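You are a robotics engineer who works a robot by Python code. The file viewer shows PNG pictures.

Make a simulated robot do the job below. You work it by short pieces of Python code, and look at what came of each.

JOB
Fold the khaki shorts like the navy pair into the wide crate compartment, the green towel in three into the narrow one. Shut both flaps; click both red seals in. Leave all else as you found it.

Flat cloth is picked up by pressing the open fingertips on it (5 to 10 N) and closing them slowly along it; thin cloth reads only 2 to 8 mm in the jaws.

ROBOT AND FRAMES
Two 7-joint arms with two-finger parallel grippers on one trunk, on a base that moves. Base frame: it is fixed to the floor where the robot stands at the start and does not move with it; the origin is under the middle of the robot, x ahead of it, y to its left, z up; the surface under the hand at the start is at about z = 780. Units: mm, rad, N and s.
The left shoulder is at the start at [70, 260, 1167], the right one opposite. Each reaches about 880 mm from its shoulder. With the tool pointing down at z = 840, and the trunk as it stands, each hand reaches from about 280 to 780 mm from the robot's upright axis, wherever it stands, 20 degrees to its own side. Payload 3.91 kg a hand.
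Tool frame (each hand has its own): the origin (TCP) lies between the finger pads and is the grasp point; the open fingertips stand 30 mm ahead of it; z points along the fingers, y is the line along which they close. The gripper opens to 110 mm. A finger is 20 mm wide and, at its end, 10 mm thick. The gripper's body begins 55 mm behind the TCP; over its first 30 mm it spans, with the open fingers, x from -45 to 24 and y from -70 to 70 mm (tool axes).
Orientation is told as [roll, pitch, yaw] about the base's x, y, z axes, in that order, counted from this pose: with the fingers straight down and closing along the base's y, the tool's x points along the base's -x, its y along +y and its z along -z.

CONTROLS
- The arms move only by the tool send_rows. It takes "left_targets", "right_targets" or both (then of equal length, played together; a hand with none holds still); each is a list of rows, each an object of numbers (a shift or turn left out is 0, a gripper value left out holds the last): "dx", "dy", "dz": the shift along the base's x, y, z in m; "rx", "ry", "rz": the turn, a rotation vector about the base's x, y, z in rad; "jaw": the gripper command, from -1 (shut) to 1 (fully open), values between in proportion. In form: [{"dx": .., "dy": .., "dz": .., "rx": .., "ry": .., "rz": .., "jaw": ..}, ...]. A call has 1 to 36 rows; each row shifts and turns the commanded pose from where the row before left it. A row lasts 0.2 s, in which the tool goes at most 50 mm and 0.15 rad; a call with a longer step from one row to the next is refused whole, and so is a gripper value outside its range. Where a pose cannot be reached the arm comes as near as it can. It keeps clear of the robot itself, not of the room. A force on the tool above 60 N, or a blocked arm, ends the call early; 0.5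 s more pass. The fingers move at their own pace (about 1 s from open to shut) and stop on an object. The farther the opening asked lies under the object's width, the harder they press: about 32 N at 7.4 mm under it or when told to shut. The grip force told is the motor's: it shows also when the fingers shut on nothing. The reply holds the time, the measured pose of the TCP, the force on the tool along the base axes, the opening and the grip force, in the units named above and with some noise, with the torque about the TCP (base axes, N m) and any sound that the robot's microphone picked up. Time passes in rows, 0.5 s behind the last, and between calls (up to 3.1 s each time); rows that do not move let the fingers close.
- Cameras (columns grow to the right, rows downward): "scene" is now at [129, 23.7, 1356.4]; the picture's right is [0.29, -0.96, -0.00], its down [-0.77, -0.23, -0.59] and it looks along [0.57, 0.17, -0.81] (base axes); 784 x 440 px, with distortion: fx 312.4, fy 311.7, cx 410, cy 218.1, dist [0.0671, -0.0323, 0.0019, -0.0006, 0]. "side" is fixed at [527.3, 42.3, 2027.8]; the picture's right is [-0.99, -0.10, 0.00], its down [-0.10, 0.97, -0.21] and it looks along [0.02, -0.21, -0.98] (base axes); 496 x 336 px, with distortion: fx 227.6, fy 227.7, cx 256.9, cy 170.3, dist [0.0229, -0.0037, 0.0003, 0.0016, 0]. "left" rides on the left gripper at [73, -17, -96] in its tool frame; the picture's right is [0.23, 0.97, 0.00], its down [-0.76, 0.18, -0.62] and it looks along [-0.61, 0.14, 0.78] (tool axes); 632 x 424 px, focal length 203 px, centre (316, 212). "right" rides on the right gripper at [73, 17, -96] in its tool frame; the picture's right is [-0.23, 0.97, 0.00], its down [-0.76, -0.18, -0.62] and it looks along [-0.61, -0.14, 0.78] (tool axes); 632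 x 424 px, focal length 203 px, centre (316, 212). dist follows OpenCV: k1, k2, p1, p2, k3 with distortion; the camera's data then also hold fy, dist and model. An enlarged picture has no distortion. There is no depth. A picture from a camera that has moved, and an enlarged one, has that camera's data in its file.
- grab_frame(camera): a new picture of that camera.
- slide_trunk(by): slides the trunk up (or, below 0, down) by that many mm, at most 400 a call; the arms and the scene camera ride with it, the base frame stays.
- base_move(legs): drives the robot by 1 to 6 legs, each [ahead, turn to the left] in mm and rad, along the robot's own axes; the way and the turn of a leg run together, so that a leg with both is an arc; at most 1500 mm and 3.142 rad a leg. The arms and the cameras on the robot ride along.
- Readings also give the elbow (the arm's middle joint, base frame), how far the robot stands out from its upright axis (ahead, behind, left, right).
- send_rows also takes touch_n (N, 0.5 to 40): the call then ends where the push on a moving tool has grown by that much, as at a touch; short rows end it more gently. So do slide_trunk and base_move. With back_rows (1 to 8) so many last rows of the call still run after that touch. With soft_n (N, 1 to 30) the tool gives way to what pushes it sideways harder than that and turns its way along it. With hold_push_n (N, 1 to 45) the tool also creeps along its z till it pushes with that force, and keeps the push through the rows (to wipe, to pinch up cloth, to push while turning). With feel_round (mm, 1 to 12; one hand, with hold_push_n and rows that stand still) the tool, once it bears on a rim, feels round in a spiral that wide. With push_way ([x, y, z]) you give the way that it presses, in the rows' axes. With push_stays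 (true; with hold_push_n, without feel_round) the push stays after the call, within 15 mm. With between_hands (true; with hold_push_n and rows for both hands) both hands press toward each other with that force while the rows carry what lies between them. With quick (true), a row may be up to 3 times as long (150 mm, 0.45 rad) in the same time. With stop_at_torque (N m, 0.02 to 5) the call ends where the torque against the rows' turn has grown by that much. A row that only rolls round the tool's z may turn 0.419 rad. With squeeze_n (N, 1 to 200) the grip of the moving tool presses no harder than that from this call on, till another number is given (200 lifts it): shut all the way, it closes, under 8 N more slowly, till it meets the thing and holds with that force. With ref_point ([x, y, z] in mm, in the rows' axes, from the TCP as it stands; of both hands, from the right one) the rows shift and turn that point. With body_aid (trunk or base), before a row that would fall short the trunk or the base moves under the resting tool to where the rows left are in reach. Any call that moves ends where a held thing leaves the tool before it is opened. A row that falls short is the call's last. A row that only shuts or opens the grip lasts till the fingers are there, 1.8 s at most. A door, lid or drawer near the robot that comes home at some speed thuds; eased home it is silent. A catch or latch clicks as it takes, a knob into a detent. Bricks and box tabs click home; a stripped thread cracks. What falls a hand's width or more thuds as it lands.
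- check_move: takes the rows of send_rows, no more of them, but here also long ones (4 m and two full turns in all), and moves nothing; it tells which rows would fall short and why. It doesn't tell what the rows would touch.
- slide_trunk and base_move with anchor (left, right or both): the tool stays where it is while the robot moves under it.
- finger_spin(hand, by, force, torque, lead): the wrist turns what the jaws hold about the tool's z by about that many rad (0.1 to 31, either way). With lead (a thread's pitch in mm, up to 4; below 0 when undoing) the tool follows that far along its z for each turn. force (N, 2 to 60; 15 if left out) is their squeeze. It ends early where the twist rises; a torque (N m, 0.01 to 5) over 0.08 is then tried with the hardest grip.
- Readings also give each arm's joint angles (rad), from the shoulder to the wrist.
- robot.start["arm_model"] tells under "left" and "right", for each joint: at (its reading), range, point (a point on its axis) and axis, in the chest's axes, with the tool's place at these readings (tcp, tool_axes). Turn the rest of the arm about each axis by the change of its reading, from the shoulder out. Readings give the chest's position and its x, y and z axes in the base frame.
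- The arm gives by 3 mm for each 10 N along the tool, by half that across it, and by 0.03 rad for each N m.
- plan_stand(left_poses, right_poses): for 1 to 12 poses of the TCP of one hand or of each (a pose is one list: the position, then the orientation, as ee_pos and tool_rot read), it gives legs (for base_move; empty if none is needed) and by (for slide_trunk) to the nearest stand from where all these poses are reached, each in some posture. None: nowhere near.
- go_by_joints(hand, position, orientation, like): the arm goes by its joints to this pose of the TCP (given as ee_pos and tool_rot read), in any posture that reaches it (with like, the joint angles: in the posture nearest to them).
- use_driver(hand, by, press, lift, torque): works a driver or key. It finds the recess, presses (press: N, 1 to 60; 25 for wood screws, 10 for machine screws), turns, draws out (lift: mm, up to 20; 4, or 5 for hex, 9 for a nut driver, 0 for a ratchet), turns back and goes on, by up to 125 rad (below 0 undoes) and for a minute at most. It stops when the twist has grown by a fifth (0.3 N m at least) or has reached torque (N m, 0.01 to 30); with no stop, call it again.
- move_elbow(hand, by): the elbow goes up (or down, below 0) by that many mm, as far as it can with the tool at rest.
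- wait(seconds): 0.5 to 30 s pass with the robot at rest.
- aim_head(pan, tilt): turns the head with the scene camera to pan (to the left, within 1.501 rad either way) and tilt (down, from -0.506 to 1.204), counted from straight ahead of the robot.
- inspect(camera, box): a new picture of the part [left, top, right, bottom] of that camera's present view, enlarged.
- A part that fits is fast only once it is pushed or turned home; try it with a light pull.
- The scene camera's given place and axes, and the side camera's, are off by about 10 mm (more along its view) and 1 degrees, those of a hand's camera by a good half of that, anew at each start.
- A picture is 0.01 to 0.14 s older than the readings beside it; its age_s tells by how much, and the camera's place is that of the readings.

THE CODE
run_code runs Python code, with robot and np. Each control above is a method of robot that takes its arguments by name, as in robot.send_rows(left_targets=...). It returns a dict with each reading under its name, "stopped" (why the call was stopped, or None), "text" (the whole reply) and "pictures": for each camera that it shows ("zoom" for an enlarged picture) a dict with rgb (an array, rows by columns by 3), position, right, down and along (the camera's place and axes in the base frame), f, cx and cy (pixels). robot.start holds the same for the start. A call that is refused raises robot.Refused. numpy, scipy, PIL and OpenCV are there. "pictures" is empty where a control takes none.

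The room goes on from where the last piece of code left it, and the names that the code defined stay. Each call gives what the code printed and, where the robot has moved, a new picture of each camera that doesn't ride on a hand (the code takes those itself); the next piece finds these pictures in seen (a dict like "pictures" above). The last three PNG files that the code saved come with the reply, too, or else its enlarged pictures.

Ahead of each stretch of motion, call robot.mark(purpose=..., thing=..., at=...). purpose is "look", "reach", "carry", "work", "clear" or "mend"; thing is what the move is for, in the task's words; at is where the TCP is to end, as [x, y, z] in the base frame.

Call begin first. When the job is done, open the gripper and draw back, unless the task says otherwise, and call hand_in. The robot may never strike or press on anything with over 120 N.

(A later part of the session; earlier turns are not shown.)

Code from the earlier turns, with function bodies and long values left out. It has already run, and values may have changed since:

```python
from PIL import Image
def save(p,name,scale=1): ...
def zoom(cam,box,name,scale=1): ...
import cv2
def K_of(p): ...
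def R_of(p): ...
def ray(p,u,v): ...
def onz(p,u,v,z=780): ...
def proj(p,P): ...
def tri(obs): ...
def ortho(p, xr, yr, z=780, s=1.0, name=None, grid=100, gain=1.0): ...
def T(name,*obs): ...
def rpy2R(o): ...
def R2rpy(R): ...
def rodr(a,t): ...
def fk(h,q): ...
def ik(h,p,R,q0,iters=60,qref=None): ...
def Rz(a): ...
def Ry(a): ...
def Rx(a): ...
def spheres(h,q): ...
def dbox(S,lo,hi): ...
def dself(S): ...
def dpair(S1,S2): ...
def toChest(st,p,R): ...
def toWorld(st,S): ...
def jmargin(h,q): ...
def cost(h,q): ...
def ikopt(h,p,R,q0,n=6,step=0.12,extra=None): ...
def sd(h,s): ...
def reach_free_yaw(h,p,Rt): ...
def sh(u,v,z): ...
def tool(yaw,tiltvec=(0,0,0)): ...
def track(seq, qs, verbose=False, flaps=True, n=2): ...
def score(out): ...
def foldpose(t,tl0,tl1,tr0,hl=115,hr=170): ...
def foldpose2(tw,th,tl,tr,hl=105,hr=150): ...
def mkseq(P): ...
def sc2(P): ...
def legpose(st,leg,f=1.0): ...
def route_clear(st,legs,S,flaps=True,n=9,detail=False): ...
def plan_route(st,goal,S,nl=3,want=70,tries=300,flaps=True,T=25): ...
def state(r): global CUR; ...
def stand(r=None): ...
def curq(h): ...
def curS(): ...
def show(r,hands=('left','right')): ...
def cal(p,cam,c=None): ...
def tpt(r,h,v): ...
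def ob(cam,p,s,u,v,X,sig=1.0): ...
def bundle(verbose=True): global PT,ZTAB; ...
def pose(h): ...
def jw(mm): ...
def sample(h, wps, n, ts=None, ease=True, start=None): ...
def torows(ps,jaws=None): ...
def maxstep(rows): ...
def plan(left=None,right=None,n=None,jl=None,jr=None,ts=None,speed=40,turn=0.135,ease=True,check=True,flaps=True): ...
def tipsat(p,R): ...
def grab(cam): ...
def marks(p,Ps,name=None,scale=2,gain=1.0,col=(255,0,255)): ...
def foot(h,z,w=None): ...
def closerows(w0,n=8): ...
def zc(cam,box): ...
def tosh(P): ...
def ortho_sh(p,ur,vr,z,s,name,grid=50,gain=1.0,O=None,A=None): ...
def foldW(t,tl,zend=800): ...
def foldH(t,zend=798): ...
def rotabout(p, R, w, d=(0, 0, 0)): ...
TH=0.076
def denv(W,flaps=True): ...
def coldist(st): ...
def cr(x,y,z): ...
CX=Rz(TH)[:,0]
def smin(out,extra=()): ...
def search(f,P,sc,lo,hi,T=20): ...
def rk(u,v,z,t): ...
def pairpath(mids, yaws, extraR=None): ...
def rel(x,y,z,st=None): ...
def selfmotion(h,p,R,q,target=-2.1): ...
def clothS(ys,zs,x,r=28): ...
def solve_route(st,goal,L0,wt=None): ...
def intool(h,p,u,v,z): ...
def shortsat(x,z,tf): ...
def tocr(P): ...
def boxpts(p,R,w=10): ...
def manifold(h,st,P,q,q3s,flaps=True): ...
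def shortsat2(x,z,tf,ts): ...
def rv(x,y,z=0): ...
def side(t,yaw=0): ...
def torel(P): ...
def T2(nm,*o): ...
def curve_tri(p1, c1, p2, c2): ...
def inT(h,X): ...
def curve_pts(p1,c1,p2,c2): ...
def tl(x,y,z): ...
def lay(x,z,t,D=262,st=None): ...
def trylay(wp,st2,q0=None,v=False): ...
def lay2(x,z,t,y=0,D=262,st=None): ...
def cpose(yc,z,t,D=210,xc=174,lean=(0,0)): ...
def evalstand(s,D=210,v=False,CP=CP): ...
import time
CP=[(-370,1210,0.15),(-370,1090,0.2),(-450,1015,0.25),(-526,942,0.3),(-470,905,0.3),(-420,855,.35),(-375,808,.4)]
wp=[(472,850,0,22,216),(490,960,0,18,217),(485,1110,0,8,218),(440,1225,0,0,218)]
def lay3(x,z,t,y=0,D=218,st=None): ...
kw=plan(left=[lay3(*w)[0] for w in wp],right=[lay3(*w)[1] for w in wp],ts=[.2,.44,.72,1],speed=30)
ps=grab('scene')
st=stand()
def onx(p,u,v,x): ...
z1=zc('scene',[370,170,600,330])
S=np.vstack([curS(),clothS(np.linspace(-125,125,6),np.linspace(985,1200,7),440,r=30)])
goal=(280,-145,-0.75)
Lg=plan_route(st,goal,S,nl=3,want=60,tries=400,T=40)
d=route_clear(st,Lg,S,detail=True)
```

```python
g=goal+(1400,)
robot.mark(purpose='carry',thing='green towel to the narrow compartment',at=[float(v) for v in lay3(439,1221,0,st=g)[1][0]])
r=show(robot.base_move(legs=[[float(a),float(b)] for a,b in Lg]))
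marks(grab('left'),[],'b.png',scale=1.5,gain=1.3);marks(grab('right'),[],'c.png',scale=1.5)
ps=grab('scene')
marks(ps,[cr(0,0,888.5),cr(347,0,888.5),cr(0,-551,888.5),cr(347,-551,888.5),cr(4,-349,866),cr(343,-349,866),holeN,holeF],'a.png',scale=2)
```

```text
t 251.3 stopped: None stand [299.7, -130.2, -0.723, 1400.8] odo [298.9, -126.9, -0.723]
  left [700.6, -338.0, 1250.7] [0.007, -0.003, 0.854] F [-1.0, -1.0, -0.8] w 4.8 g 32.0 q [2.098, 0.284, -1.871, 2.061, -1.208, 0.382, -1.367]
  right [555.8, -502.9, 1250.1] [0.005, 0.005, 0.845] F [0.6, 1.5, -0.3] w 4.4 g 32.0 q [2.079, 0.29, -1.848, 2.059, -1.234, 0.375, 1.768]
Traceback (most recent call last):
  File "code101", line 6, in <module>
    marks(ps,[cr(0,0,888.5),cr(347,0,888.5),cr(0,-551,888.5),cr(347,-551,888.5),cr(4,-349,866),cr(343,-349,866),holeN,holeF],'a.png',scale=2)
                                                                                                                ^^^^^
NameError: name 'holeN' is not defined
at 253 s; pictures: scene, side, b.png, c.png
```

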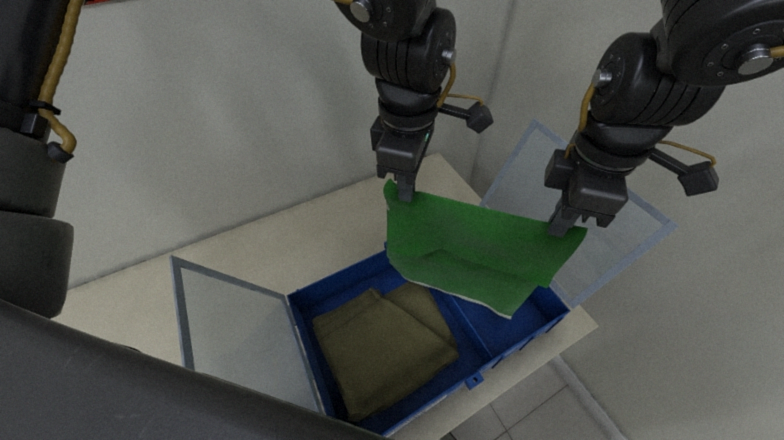

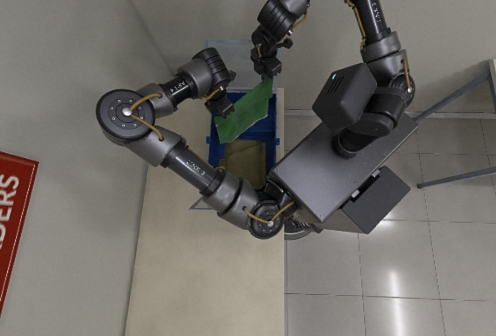

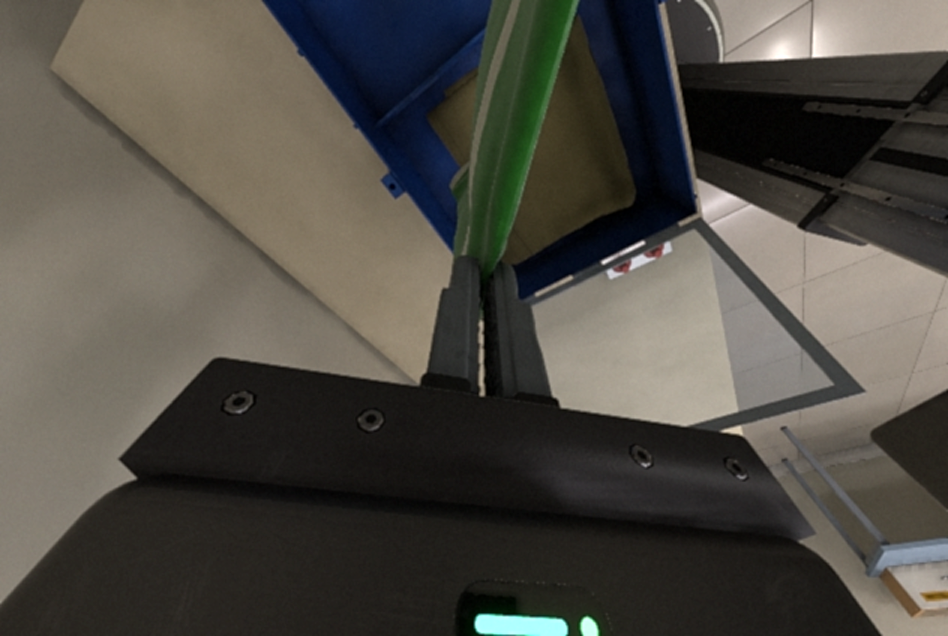

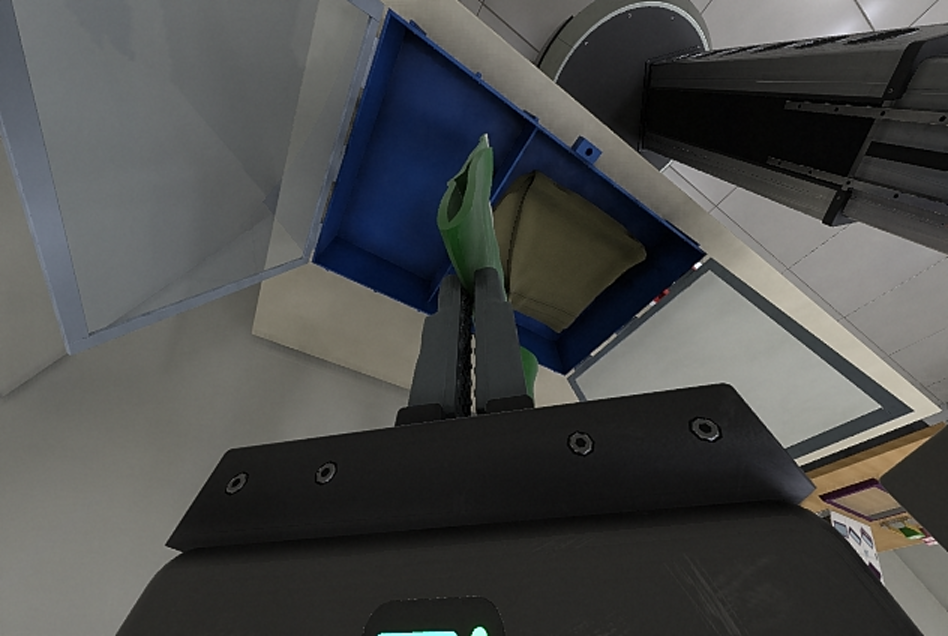

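```python
holeN=np.array([464.6,-379.4,892.9]);holeF=np.array([829.8,-351.5,892.4])
KP=[cr(0,0,888.5),cr(347,0,888.5),cr(0,-551,888.5),cr(347,-551,888.5),cr(4,-349,866),cr(343,-349,866),holeN,holeF,cr(5,-546,784),cr(342,-546,784),cr(5,-351,784),cr(342,-351,784)]
ps=grab('scene');pl=grab('left');pr=grab('right')
marks(ps,KP,'a.png',scale=2,gain=1.2);marks(pl,KP,'b.png',scale=2,gain=1.5);marks(pr,KP,'c.png',scale=2,gain=1.3)
st=stand(); print(coldist(st)); print(evalstand(st,D=216,CP=CP,v=True))
```

```text
42.75921497697111
l e0 j5 0.40 self58 lflap191 q[ 2.1  0.2 -2.1  1.9 -1.1  0.4 -1.5] | r e0 j5 0.44 self56 rflap206 q[ 2.2  0.2 -2.1  1.9 -1.   0.4  1.7] pair 65
l e0 j5 0.43 self54 lflap191 q[ 2.1  0.2 -2.1  1.8 -1.   0.5 -1.8] | r e0 j5 0.42 self58 rflap220 q[ 2.2  0.2 -2.   2.  -1.   0.4  2. ] pair 65
l e0 j5 0.38 self51 lflap191 q[ 2.1  0.1 -2.1  1.7 -1.1  0.5 -2.2] | r e0 j4 0.41 self57 rflap234 q[ 2.2  0.2 -2.   2.1 -1.1  0.4  2.4] pair 65
l e0 j5 0.42 self55 lflap191 q[ 2.1  0.2 -2.   1.7 -1.   0.3 -2.4] | r e0 j7 0.20 self42 rflap265 q[ 2.2  0.1 -1.9  2.2 -1.1  0.3  2.8] pair 64
l e0 j3 0.46 self62 lflap191 q[ 1.8  0.2 -2.1  1.7 -0.9  0.1 -2.4] | r e0 j7 0.15 self44 crate210 q[ 1.9 -0.  -2.1  2.2 -1.2 -0.   2.9] pair 64
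l e0 j7 0.39 self50 rflap126 q[ 1.6  0.  -2.1  1.3 -0.9  0.1 -2.6] | r e0 j5 0.33 self57 rflap126 q[ 1.7  0.1 -2.2  2.  -1.1 -0.2  2.6] pair 64
l e0 j2 0.14 self23 rflap33 q[ 1.4 -0.3 -2.3  0.6 -0.7  0.3 -2.7] | r e0 j5 0.32 self69 rflap33 q[ 1.5  0.2 -2.2  1.7 -1.2 -0.4  2.2] pair 64
l e0 j7 0.29 self39 crate53 q[ 1.4 -0.1 -2.2  1.  -0.7  0.1 -2.7] | r e0 j5 0.29 self58 crate53 q[ 1.4  0.1 -2.2  1.7 -1.2 -0.4  2.4] pair 65
l e0 j7 0.26 self49 crate35 q[ 1.3  0.1 -2.2  1.1 -0.5 -0.1 -2.7] | r e0 j5 0.26 self42 crate35 q[ 1.3 -0.  -2.2  1.6 -1.2 -0.5  2.5] pair 65
l e0 j7 0.19 self55 crate-22 q[ 1.2  0.1 -2.3  1.2 -0.4 -0.2 -2.8] | r e0 j5 0.15 self27 crate-22 q[ 1.1 -0.1 -2.1  1.4 -1.3 -0.7  2.5] pair 64
{'e': np.float64(0.257844780641615), 'jm': np.float64(0.14404826638501683), 'self': np.float64(22.596011116140374), 'env': (np.float64(33.29419319463288), 'right', 'rflap'), 'pair': np.float64(64.43051597814761), 'col': np.float64(42.75921497697111)}
at 254 s; pictures: a.png, b.png, c.png
```

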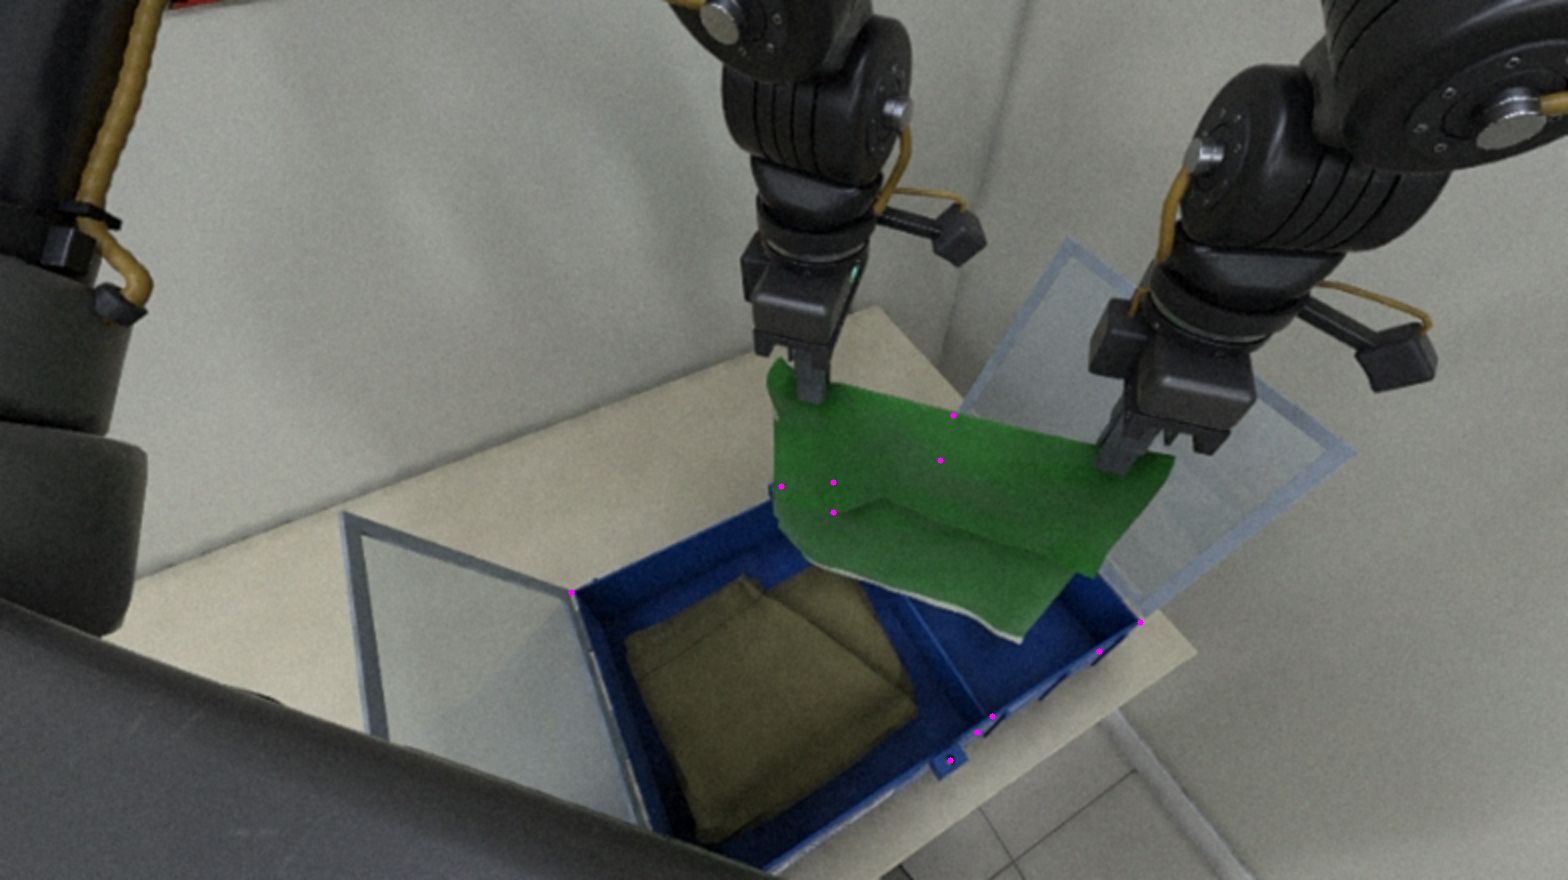

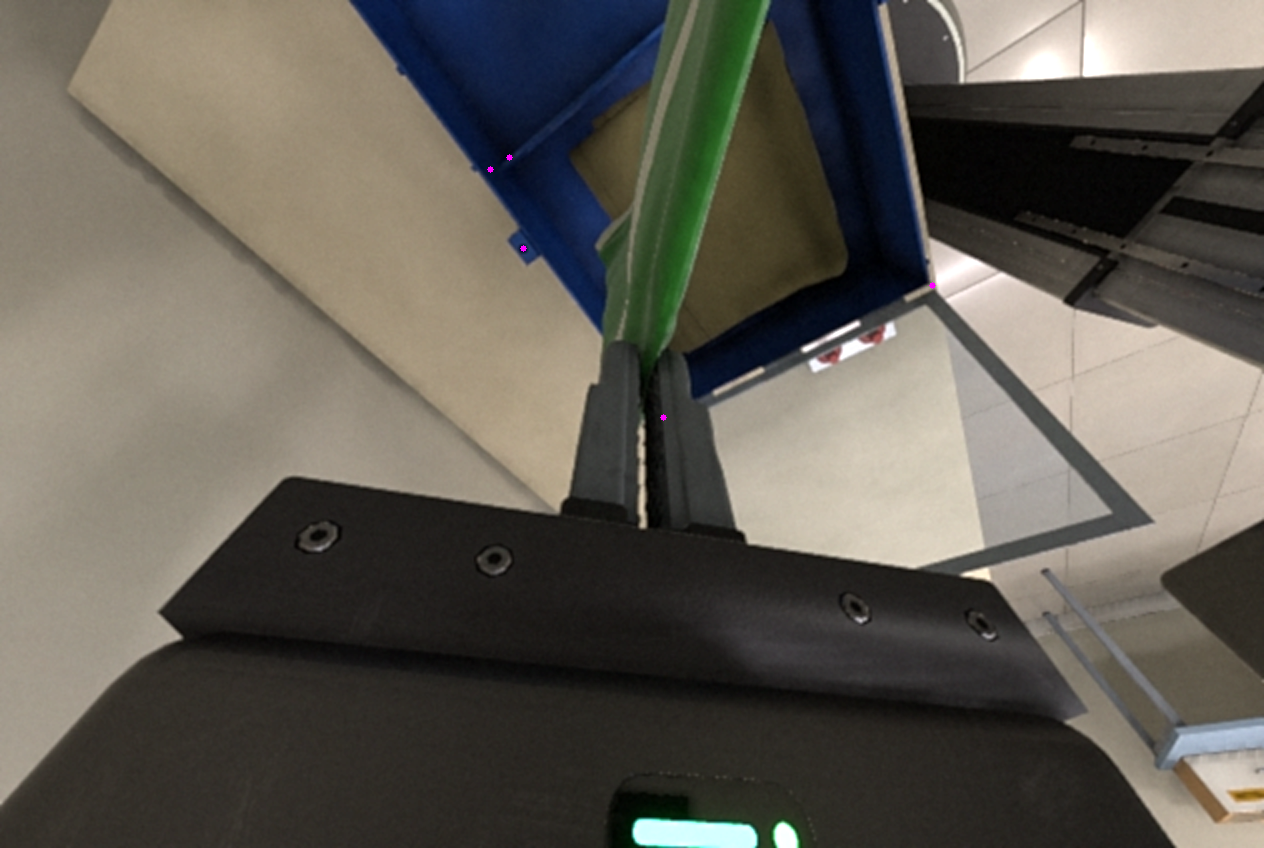

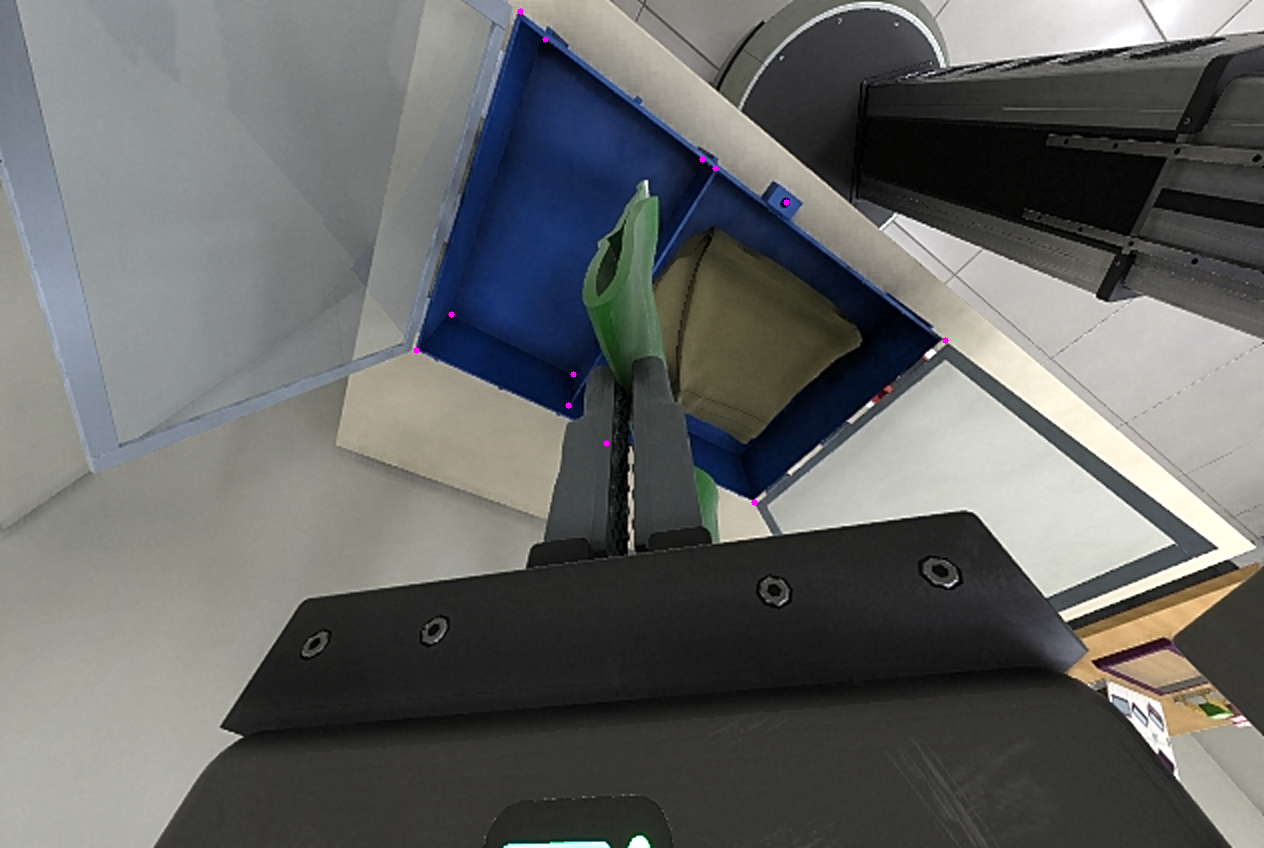

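```python
def sim2d(paths,lb,mu,T=5.0,dt=2.5e-4,snaps=6):
    # paths: list of arrays (t,y,z,tilt); tips position in crate frame
    B=len(paths); ds=10.; nI=14; nM=31; th=4.5
    N=nI+nM+2; iI=nI; iM=nI+1   # nodes iI,iM at the tips; two chains, no link between iI and iM
    X=np.zeros((B,N,2)); lb=np.array(lb,float); mu=np.array(mu,float)
    for b,P in enumerate(paths):
        X[b,:iI+1,0]=P[0,1]+2.3; X[b,:iI+1,1]=P[0,2]-ds*np.arange(nI,-1,-1)*136/140
        X[b,iM:,0]=P[0,1]-2.3; X[b,iM:,1]=P[0,2]-ds*np.arange(nM+1)*307/310
    L0=np.linalg.norm(np.diff(X,axis=1),axis=2); on=np.ones(N-1); on[iI]=0
    bo=np.ones(N-2); bo[iI-1]=0; bo[iI]=0
    V=np.zeros_like(X); g=9810.; kb=(g*lb**3/ds**4)[:,None,None]; ks=3e6; kc=8e5
    out=[]; n=int(T/dt); tt=np.arange(n)*dt
    PY=np.array([[np.interp(tt,P[:,0]*T,P[:,k]) for k in (1,2,3)] for P in paths])
    for it in range(n):
        D=np.diff(X,axis=1); Ln=np.linalg.norm(D,axis=2); U=D/Ln[...,None]
        dv=(np.diff(V,axis=1)*U).sum(2)
        f=((ks*(Ln-L0)+300*dv)*on)[...,None]*U
        F=np.zeros_like(X); F[:,:-1]+=f; F[:,1:]-=f; F[...,1]-=g; F-=6*V
        C=(X[:,2:]-2*X[:,1:-1]+X[:,:-2])*bo[None,:,None]*kb
        F[:,2:]-=C;F[:,:-2]-=C;F[:,1:-1]+=2*C
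        pen=np.maximum(784+th/2-X[...,1],0); fn=np.maximum(kc*pen-400*V[...,1]*(pen>0),0)
        F[...,1]+=fn; F[...,0]-=np.clip(1500*V[...,0],-mu[:,None]*fn,mu[:,None]*fn)
        F[...,0]+=kc*np.maximum(-546-X[...,0],0)-kc*np.maximum(X[...,0]+353,0)*(X[...,1]<866)
        if it%40==0:
            M=(X[:,1:]+X[:,:-1])/2; d=np.linalg.norm(X[:,:,None]-M[:,None],axis=3)
            ii=np.arange(N)[:,None];jj=np.arange(N-1)[None]
            ok=((np.abs(ii-jj-.5)>2)|((ii<=iI)!=(jj<=iI)))&(jj!=iI)
            bb,pi,sj=np.nonzero((d<14)&ok)
        a=X[bb,sj];e=X[bb,sj+1]-a;p=X[bb,pi]; s=np.clip(((p-a)*e).sum(1)/(e*e).sum(1),0,1)
        w=p-a-s[:,None]*e; dd=np.linalg.norm(w,axis=1)+1e-9; k=dd<th
        if k.any():
            b_,i_,j_,s_=bb[k],pi[k],sj[k],s[k][:,None]; nn=w[k]/dd[k][:,None]; vr=V[b_,i_]-V[b_,j_]*(1-s_)-V[b_,j_+1]*s_
            fn=np.maximum(0.5*kc*(th-dd[k])-150*(vr*nn).sum(1),0); tv=np.c_[-nn[:,1],nn[:,0]]
            ft=-np.clip(400*(vr*tv).sum(1),-0.6*fn,0.6*fn); ff=fn[:,None]*nn+ft[:,None]*tv
            np.add.at(F,(b_,i_),ff);np.add.at(F,(b_,j_),-ff*(1-s_));np.add.at(F,(b_,j_+1),-ff*s_)
        V+=F*dt; X+=V*dt
        y,z,t=PY[:,0,it],PY[:,1,it],PY[:,2,it]; nrm=np.c_[np.cos(t),-np.sin(t)]; ax=np.c_[-np.sin(t),-np.cos(t)]; c=np.c_[y,z]
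        X[:,iI]=c+2.3*nrm;X[:,iM]=c-2.3*nrm;V[:,iI]=0;V[:,iM]=0
        if (it+1)%(n//snaps)==0: out.append(X.copy())
    return out,iI
def draw2d(out,iI,name,sc=0.9):
    B=out[0].shape[0]; W=int(230*sc);H=int(200*sc); im=np.full((H*B,W*len(out),3),255,np.uint8)
    for k,X in enumerate(out):
        for b in range(B):
            f=lambda P:np.c_[(P[:,0]+565)*sc+k*W,(975-P[:,1])*sc+b*H].astype(np.int32)
            sub=im.copy()
            cv2.polylines(sub,[f(np.array([[-548,888],[-548,784],[-351,784],[-351,866.]]))],False,(0,0,200),1)
            cv2.polylines(sub,[f(X[b,:iI+1])],False,(220,0,0),2);cv2.polylines(sub,[f(X[b,iI+1:])],False,(0,140,0),2)
            im[b*H:(b+1)*H,k*W:(k+1)*W]=sub[b*H:(b+1)*H,k*W:(k+1)*W]
    Image.fromarray(im).save(name)
def mk(w): 
    w=np.array(w,float); s=np.r_[0,np.cumsum(np.linalg.norm(np.diff(w[:,:2],axis=0),axis=1))]; return np.c_[s/s[-1]*0.95,w]
A=mk([(-366,1100,0),(-375,1085,0),(-400,1072,0),(-525,945,0),(-510,925,0),(-470,890,0),(-425,850,0),(-390,815,0)])
Bp=mk([(-366,1100,0),(-375,1085,0),(-400,1072,0),(-525,945,0),(-480,935,0),(-435,900,0),(-405,860,0),(-390,815,0)])
Cp=mk([(-366,1100,0),(-375,1085,0),(-400,1072,0),(-525,945,0),(-520,915,0),(-480,870,0),(-440,835,0),(-390,815,0)])
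t0=time.time()
out,iI=sim2d([A,Bp,Cp,A,Bp,Cp],[18]*3+[28]*3,[.5]*6,T=4.0,snaps=8)
print(time.time()-t0); draw2d(out[2:],iI,'a.png',sc=1.0)
```

```text
3.9856557846069336
at 254 s; pictures: a.png
```

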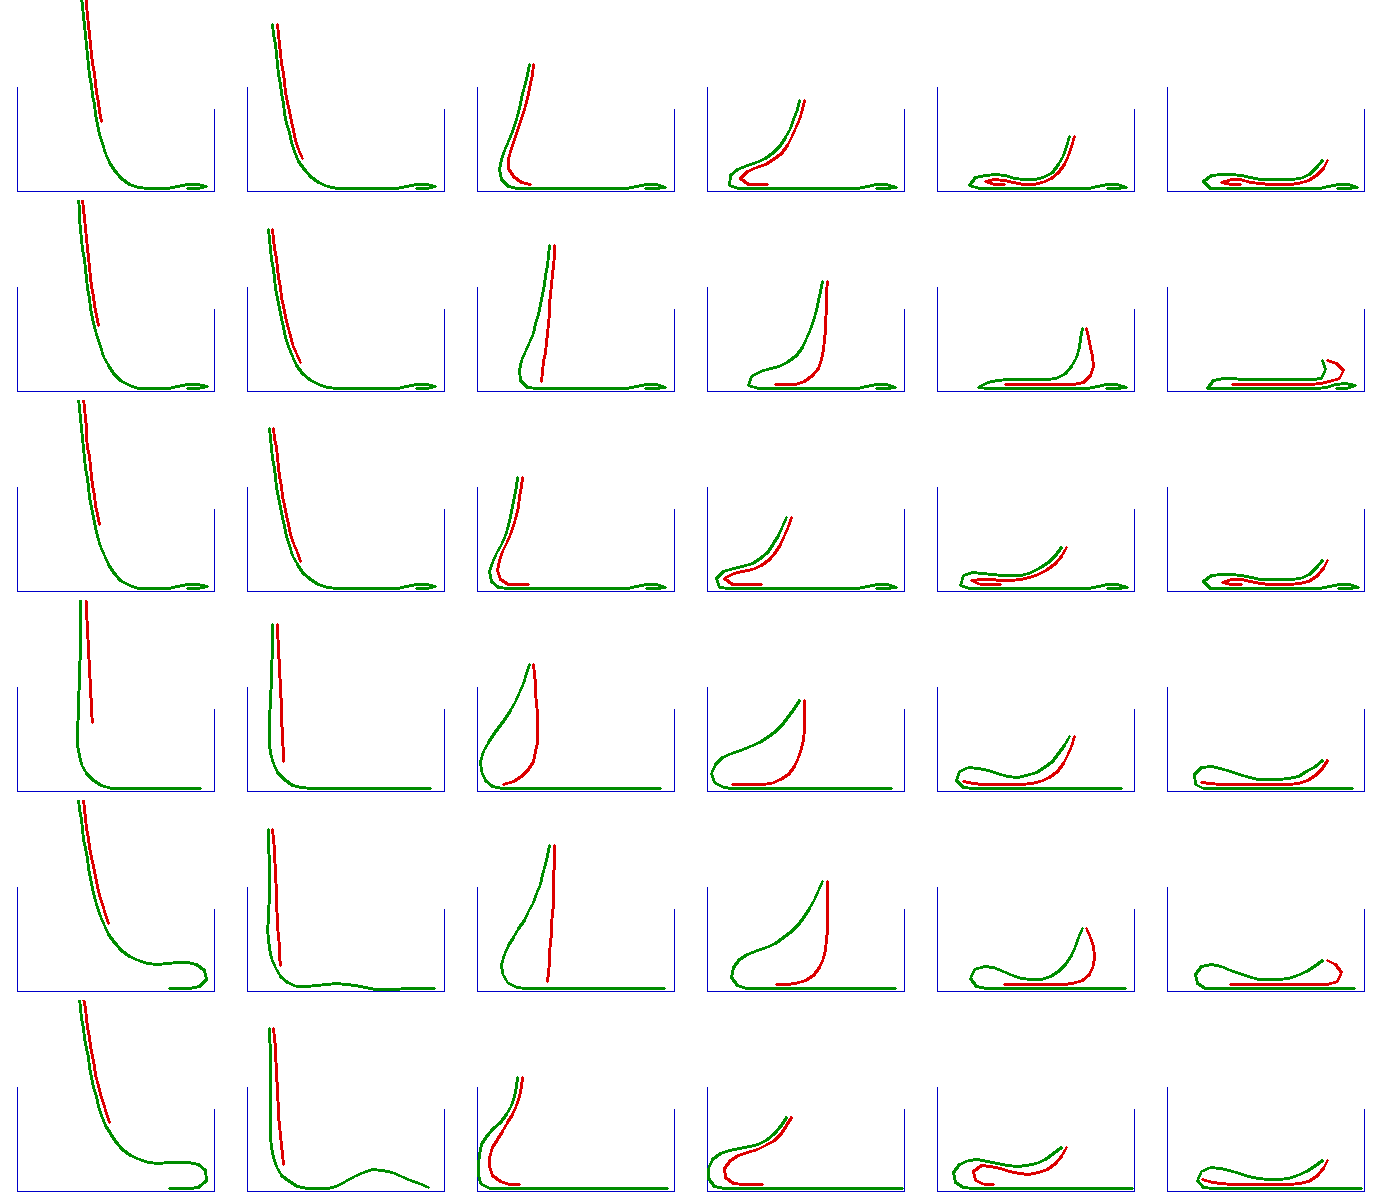

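```python
pre=[(-364,1104,0),(-368,1093,0),(-400,1083,0),(-440,1050,0),(-490,993,0),(-526,950,0)]
A=mk(pre+[(-526,945,0),(-497,932,0),(-465,898,0),(-425,852,0),(-390,815,0)])
Bp=mk(pre+[(-526,950,0),(-490,938,0),(-462,900,0),(-425,852,0),(-390,815,0)])
Cp=mk(pre+[(-526,950,0),(-485,935,0),(-462,895,0),(-430,850,0),(-390,815,0)])
out,iI=sim2d([A,Bp,Cp]*3,[15]*3+[21]*3+[28]*3,[.5]*9,T=6.0,snaps=12)
draw2d([out[i] for i in (1,4,6,7,8,9,11)],iI,'a.png',sc=0.8)
X=out[-1]; print(np.round(np.c_[X[:,-1,0],X[:,iI+1:,0].min(1),X[:,0,0],X[:,:iI,0].min(1)]))
```

```text
[[-366. -524. -494. -494.]
 [-366. -524. -484. -484.]
 [-367. -525. -485. -485.]
 [-366. -524. -500. -500.]
 [-366. -524. -489. -489.]
 [-366. -524. -490. -490.]
 [-366. -522. -510. -510.]
 [-366. -522. -498. -498.]
 [-366. -522. -499. -499.]]
at 254 s; pictures: a.png
```

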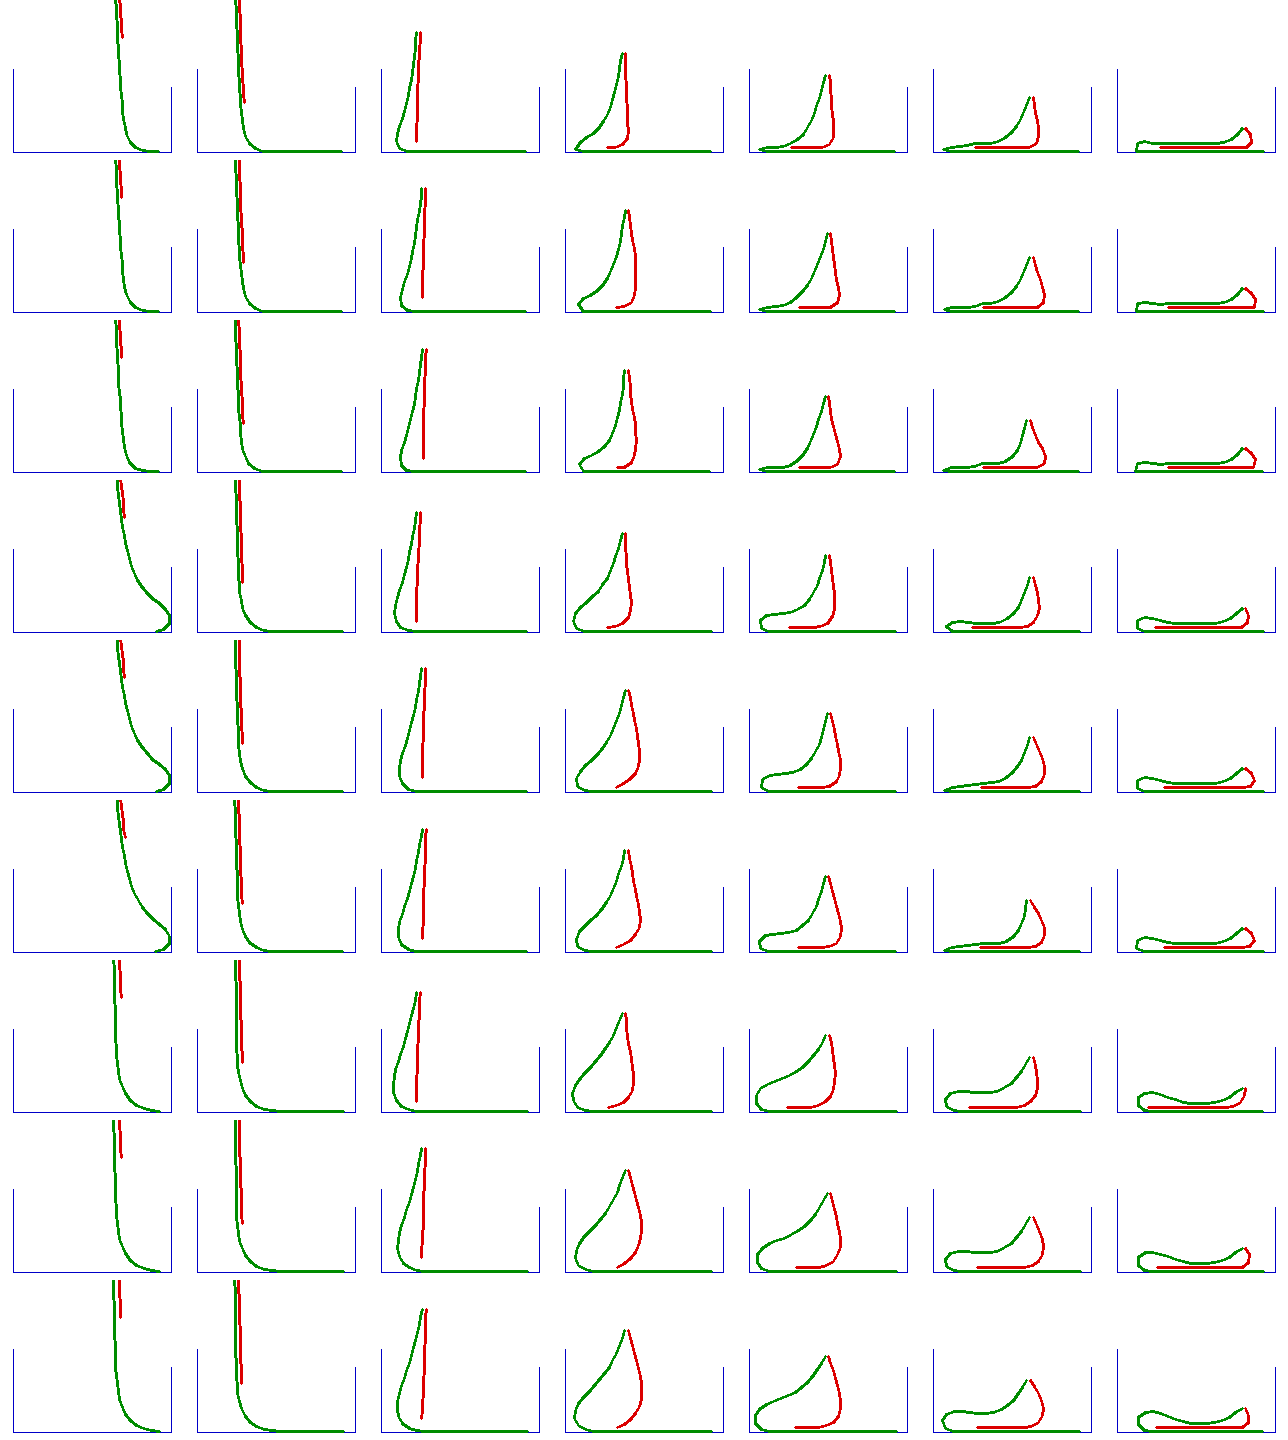

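```python
pl_,Rl=pose('left');pr_,Rr=pose('right'); m0=(pl_+pr_)/2; yaw0=np.arctan2(*(pl_-pr_)[[1,0]])
print(np.linalg.norm(pl_-pr_),yaw0,tocr(m0))
def cpose2(yc,z,t,D=218,xc=173,dyaw=0):
    Q=Rz(dyaw); c=cr(xc,yc,z); R=Q@tool(TH,-CX*t)
    return tipsat(c+Q@CX*D/2,R),tipsat(c-Q@CX*D/2,R)
dy=yaw0-TH
W=[cpose2(-362,1221,0.03,xc=160,dyaw=dy*0.5),cpose2(-385,1212,0.08,dyaw=0.02),cpose2(-383,1155,0.12),cpose2(-369,1108,0.15)]
kw=plan(left=[w[0] for w in W],right=[w[1] for w in W],ts=[.27,.56,.78,1],speed=22,turn=0.085)
```

```text
219.4525233393319 0.8502087844013132 [ 150.5 -330.8 1250.4]
rows 20 step [18.97, 0.08]  | left err0 jm0.34 self47 lflap 191 | right err0 jm0.18 self46 rflap 222 pair 65
  check: every row is in reach
at 254 s; pictures: scene, side
```

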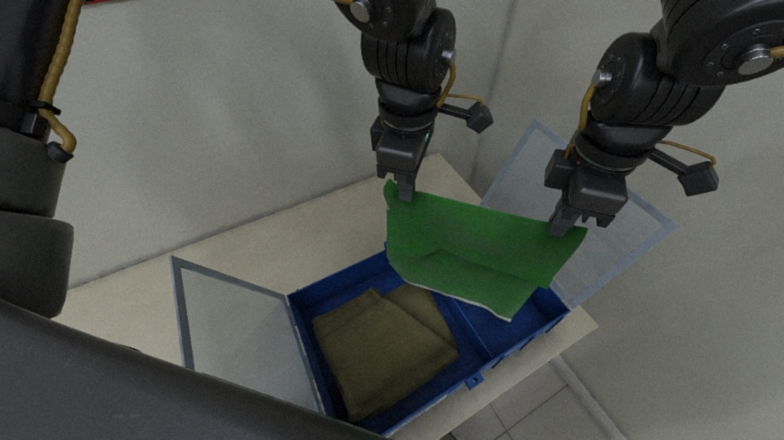

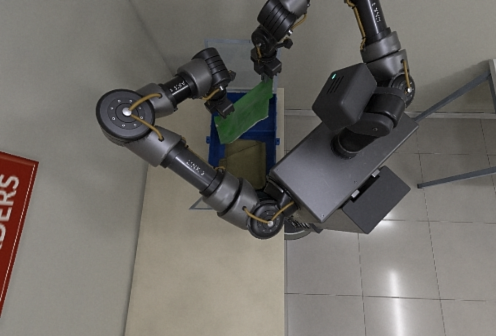

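```python
robot.mark(purpose='carry',thing='green towel into the narrow compartment',at=[float(v) for v in W[-1][1][0]])
r=show(robot.send_rows(**kw))
ps=grab('scene');pl=grab('left');pr=grab('right')
print(tocr(foot('left',0) if False else tpt(CUR,'left',(0,0,30))),tocr(tpt(CUR,'right',(0,0,30))))
marks(zc('scene',[360,200,620,400]),[],'a.png',scale=1.6,gain=1.4);marks(pl,[],'b.png',scale=2,gain=1.5);marks(pr,[],'c.png',scale=2,gain=1.3);
```

```text
t 258.8 stopped: None stand [298.0, -130.0, -0.723, 1400.1] odo [298.7, -126.8, -0.723]
  left [760.1, -443.4, 1138.3] [-0.152, -0.004, 0.073] F [-1.0, 0.2, -0.5] w 4.8 g 31.7 q [1.876, 0.164, -2.096, 1.656, -0.958, 0.159, -2.414]
  right [543.2, -460.6, 1138.4] [-0.147, -0.002, 0.077] F [0.2, 0.1, -0.3] w 4.4 g 32.2 q [1.902, 0.068, -1.983, 2.171, -1.21, 0.017, 2.815]
   left joints allow a turn about the tool's z of : [0.698, -5.585]
   right joints allow a turn about the tool's z of : [0.175, -5.76]
[ 280.4 -368.3 1108.6] [  62.8 -368.8 1108.7]
at 260 s; pictures: scene, side, a.png, b.png, c.png
```

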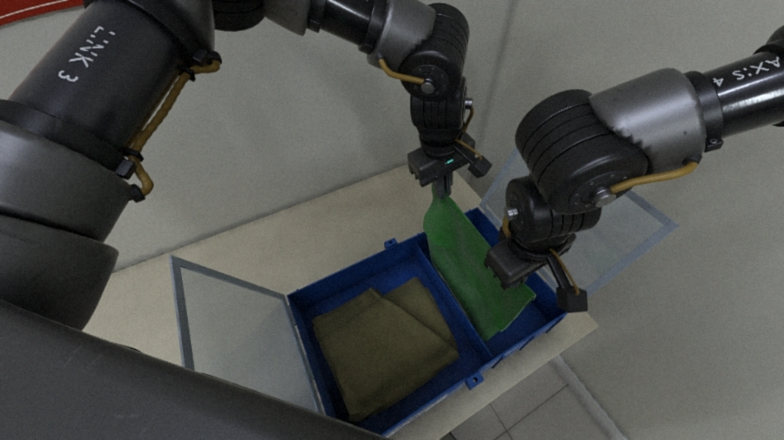

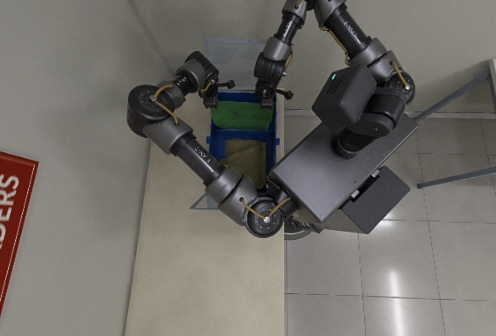

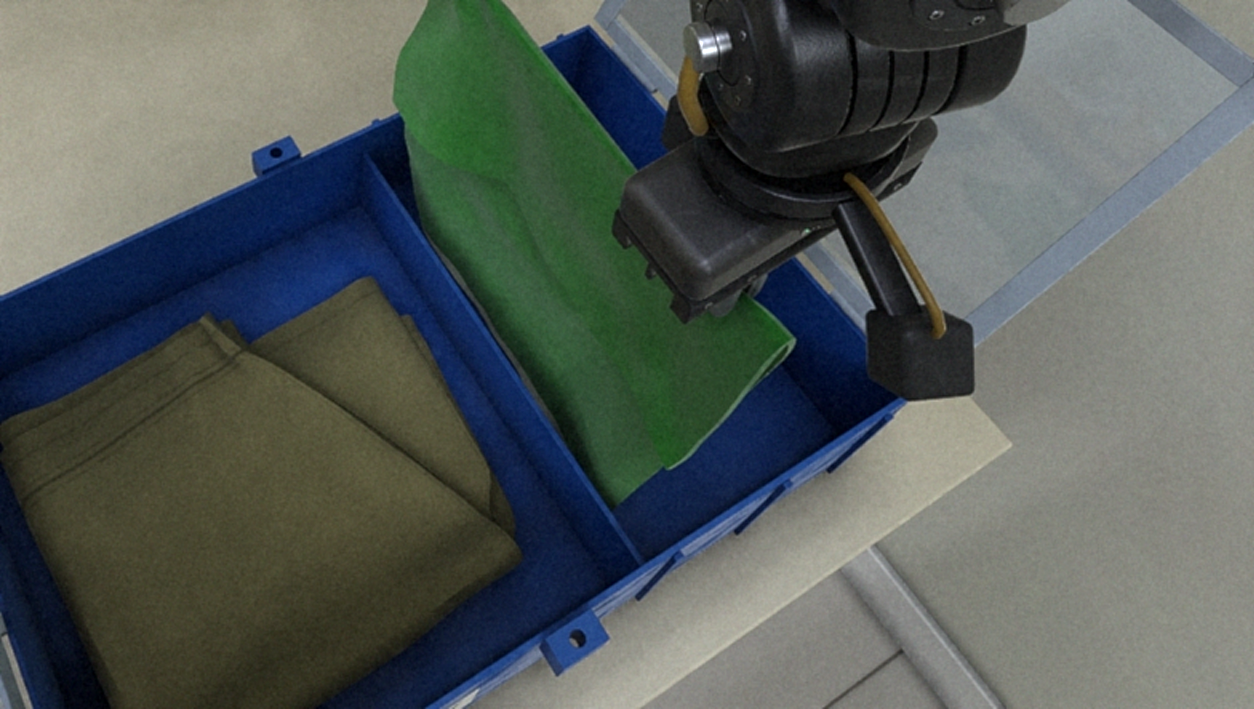

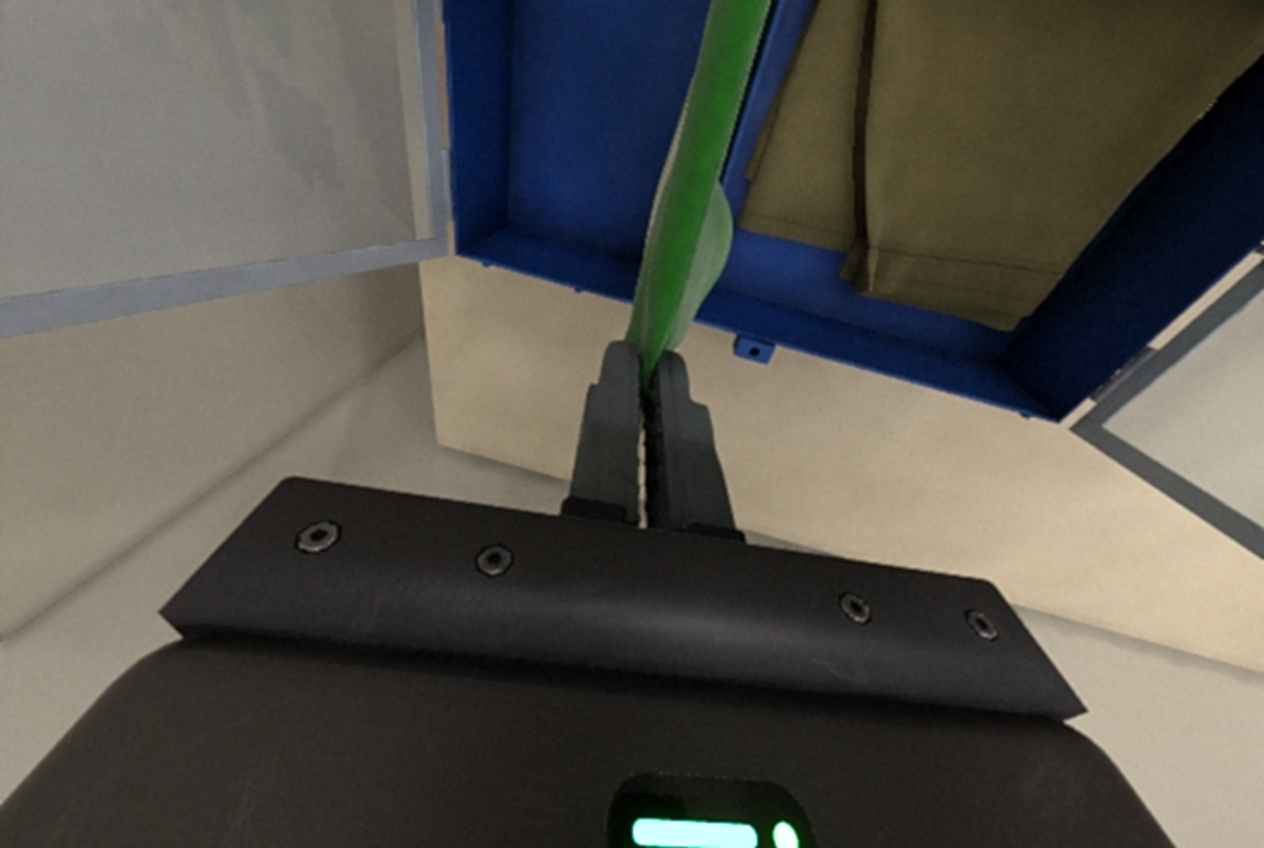

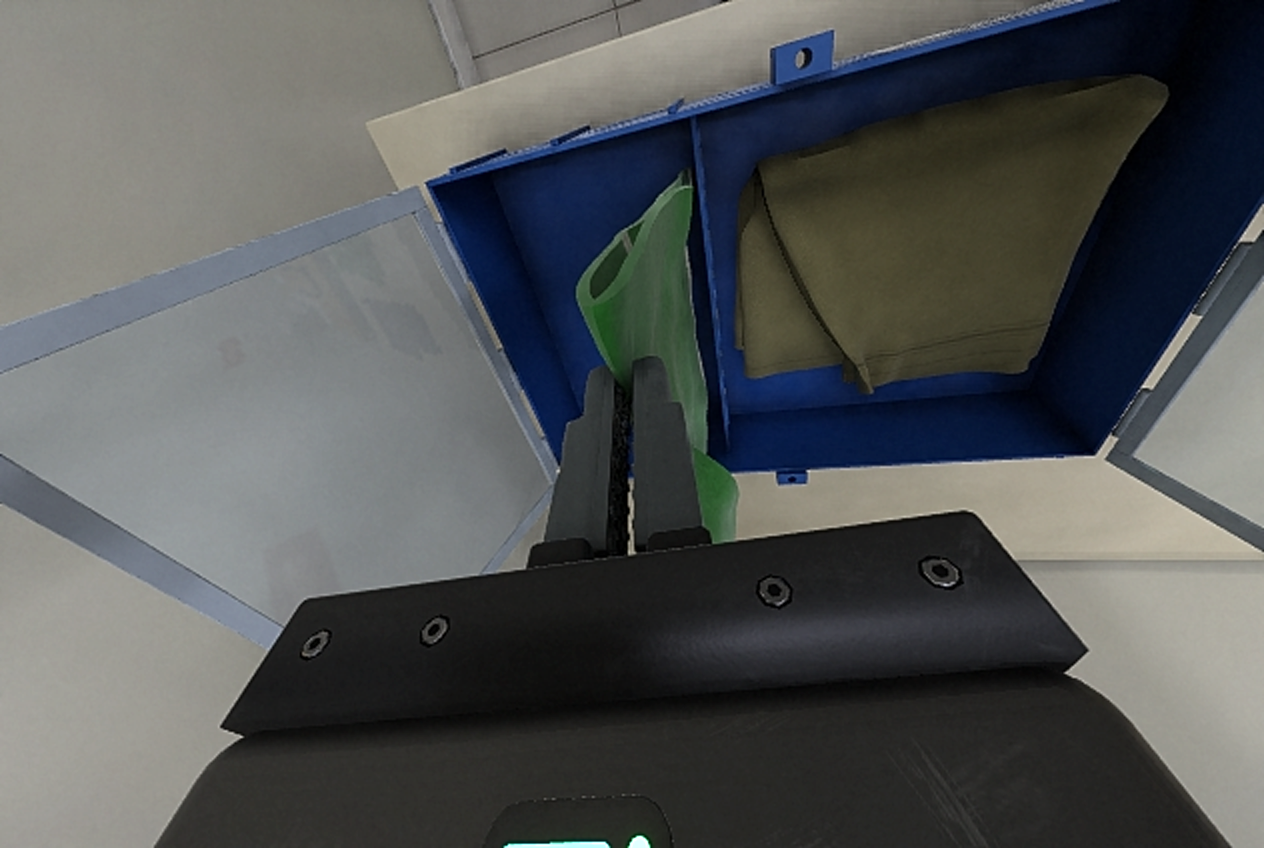

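```python
W=[cpose2(-373,1094,0.15,xc=174.5),cpose2(-403,1083,0.17,xc=174.5),cpose2(-442,1050,0.2,xc=174.5),cpose2(-491,994,0.26,xc=174.5),cpose2(-526,950,0.3,xc=174.5)]
kw=plan(left=[w[0] for w in W],right=[w[1] for w in W],ts=[.1,.26,.48,.76,1],speed=17)
robot.mark(purpose='work',thing='green towel: fold in three in the narrow compartment',at=[float(v) for v in W[-1][1][0]])
r=show(robot.send_rows(**kw))
ps=grab('scene');pl=grab('left');pr=grab('right')
print(tocr(tpt(CUR,'left',(0,0,30))),tocr(tpt(CUR,'right',(0,0,30))))
marks(zc('scene',[380,200,620,400]),[],'a.png',scale=1.6,gain=1.4);marks(pl,[],'b.png',scale=2,gain=1.5);marks(pr,[],'c.png',scale=2,gain=1.3);
```

```text
rows 21 step [16.52, 0.01]  | left err0 jm0.15 self24 rflap 36 | right err0 jm0.19 self46 rflap 36 pair 66
  check: every row is in reach
t 264.7 stopped: None stand [297.6, -130.4, -0.723, 1400.4] odo [298.7, -126.8, -0.723]
  left [774.2, -596.4, 979.2] [-0.298, 0.002, 0.077] F [-1.5, 0.6, -0.7] w 4.8 g 31.6 q [1.433, -0.248, -2.306, 0.658, -0.689, 0.33, -2.71]
  right [557.0, -612.8, 978.3] [-0.302, -0.002, 0.073] F [0.0, 0.1, 0.3] w 4.4 g 32.2 q [1.539, 0.237, -2.18, 1.707, -1.154, -0.349, 2.264]
   left joints allow a turn about the tool's z of : [0.524, -6.283]
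   right joints allow a turn about the tool's z of : [0.873, -5.411]
[ 282.7 -526.2  950.5] [  64.9 -526.1  949.7]
at 266 s; pictures: scene, side, a.png, b.png, c.png
```

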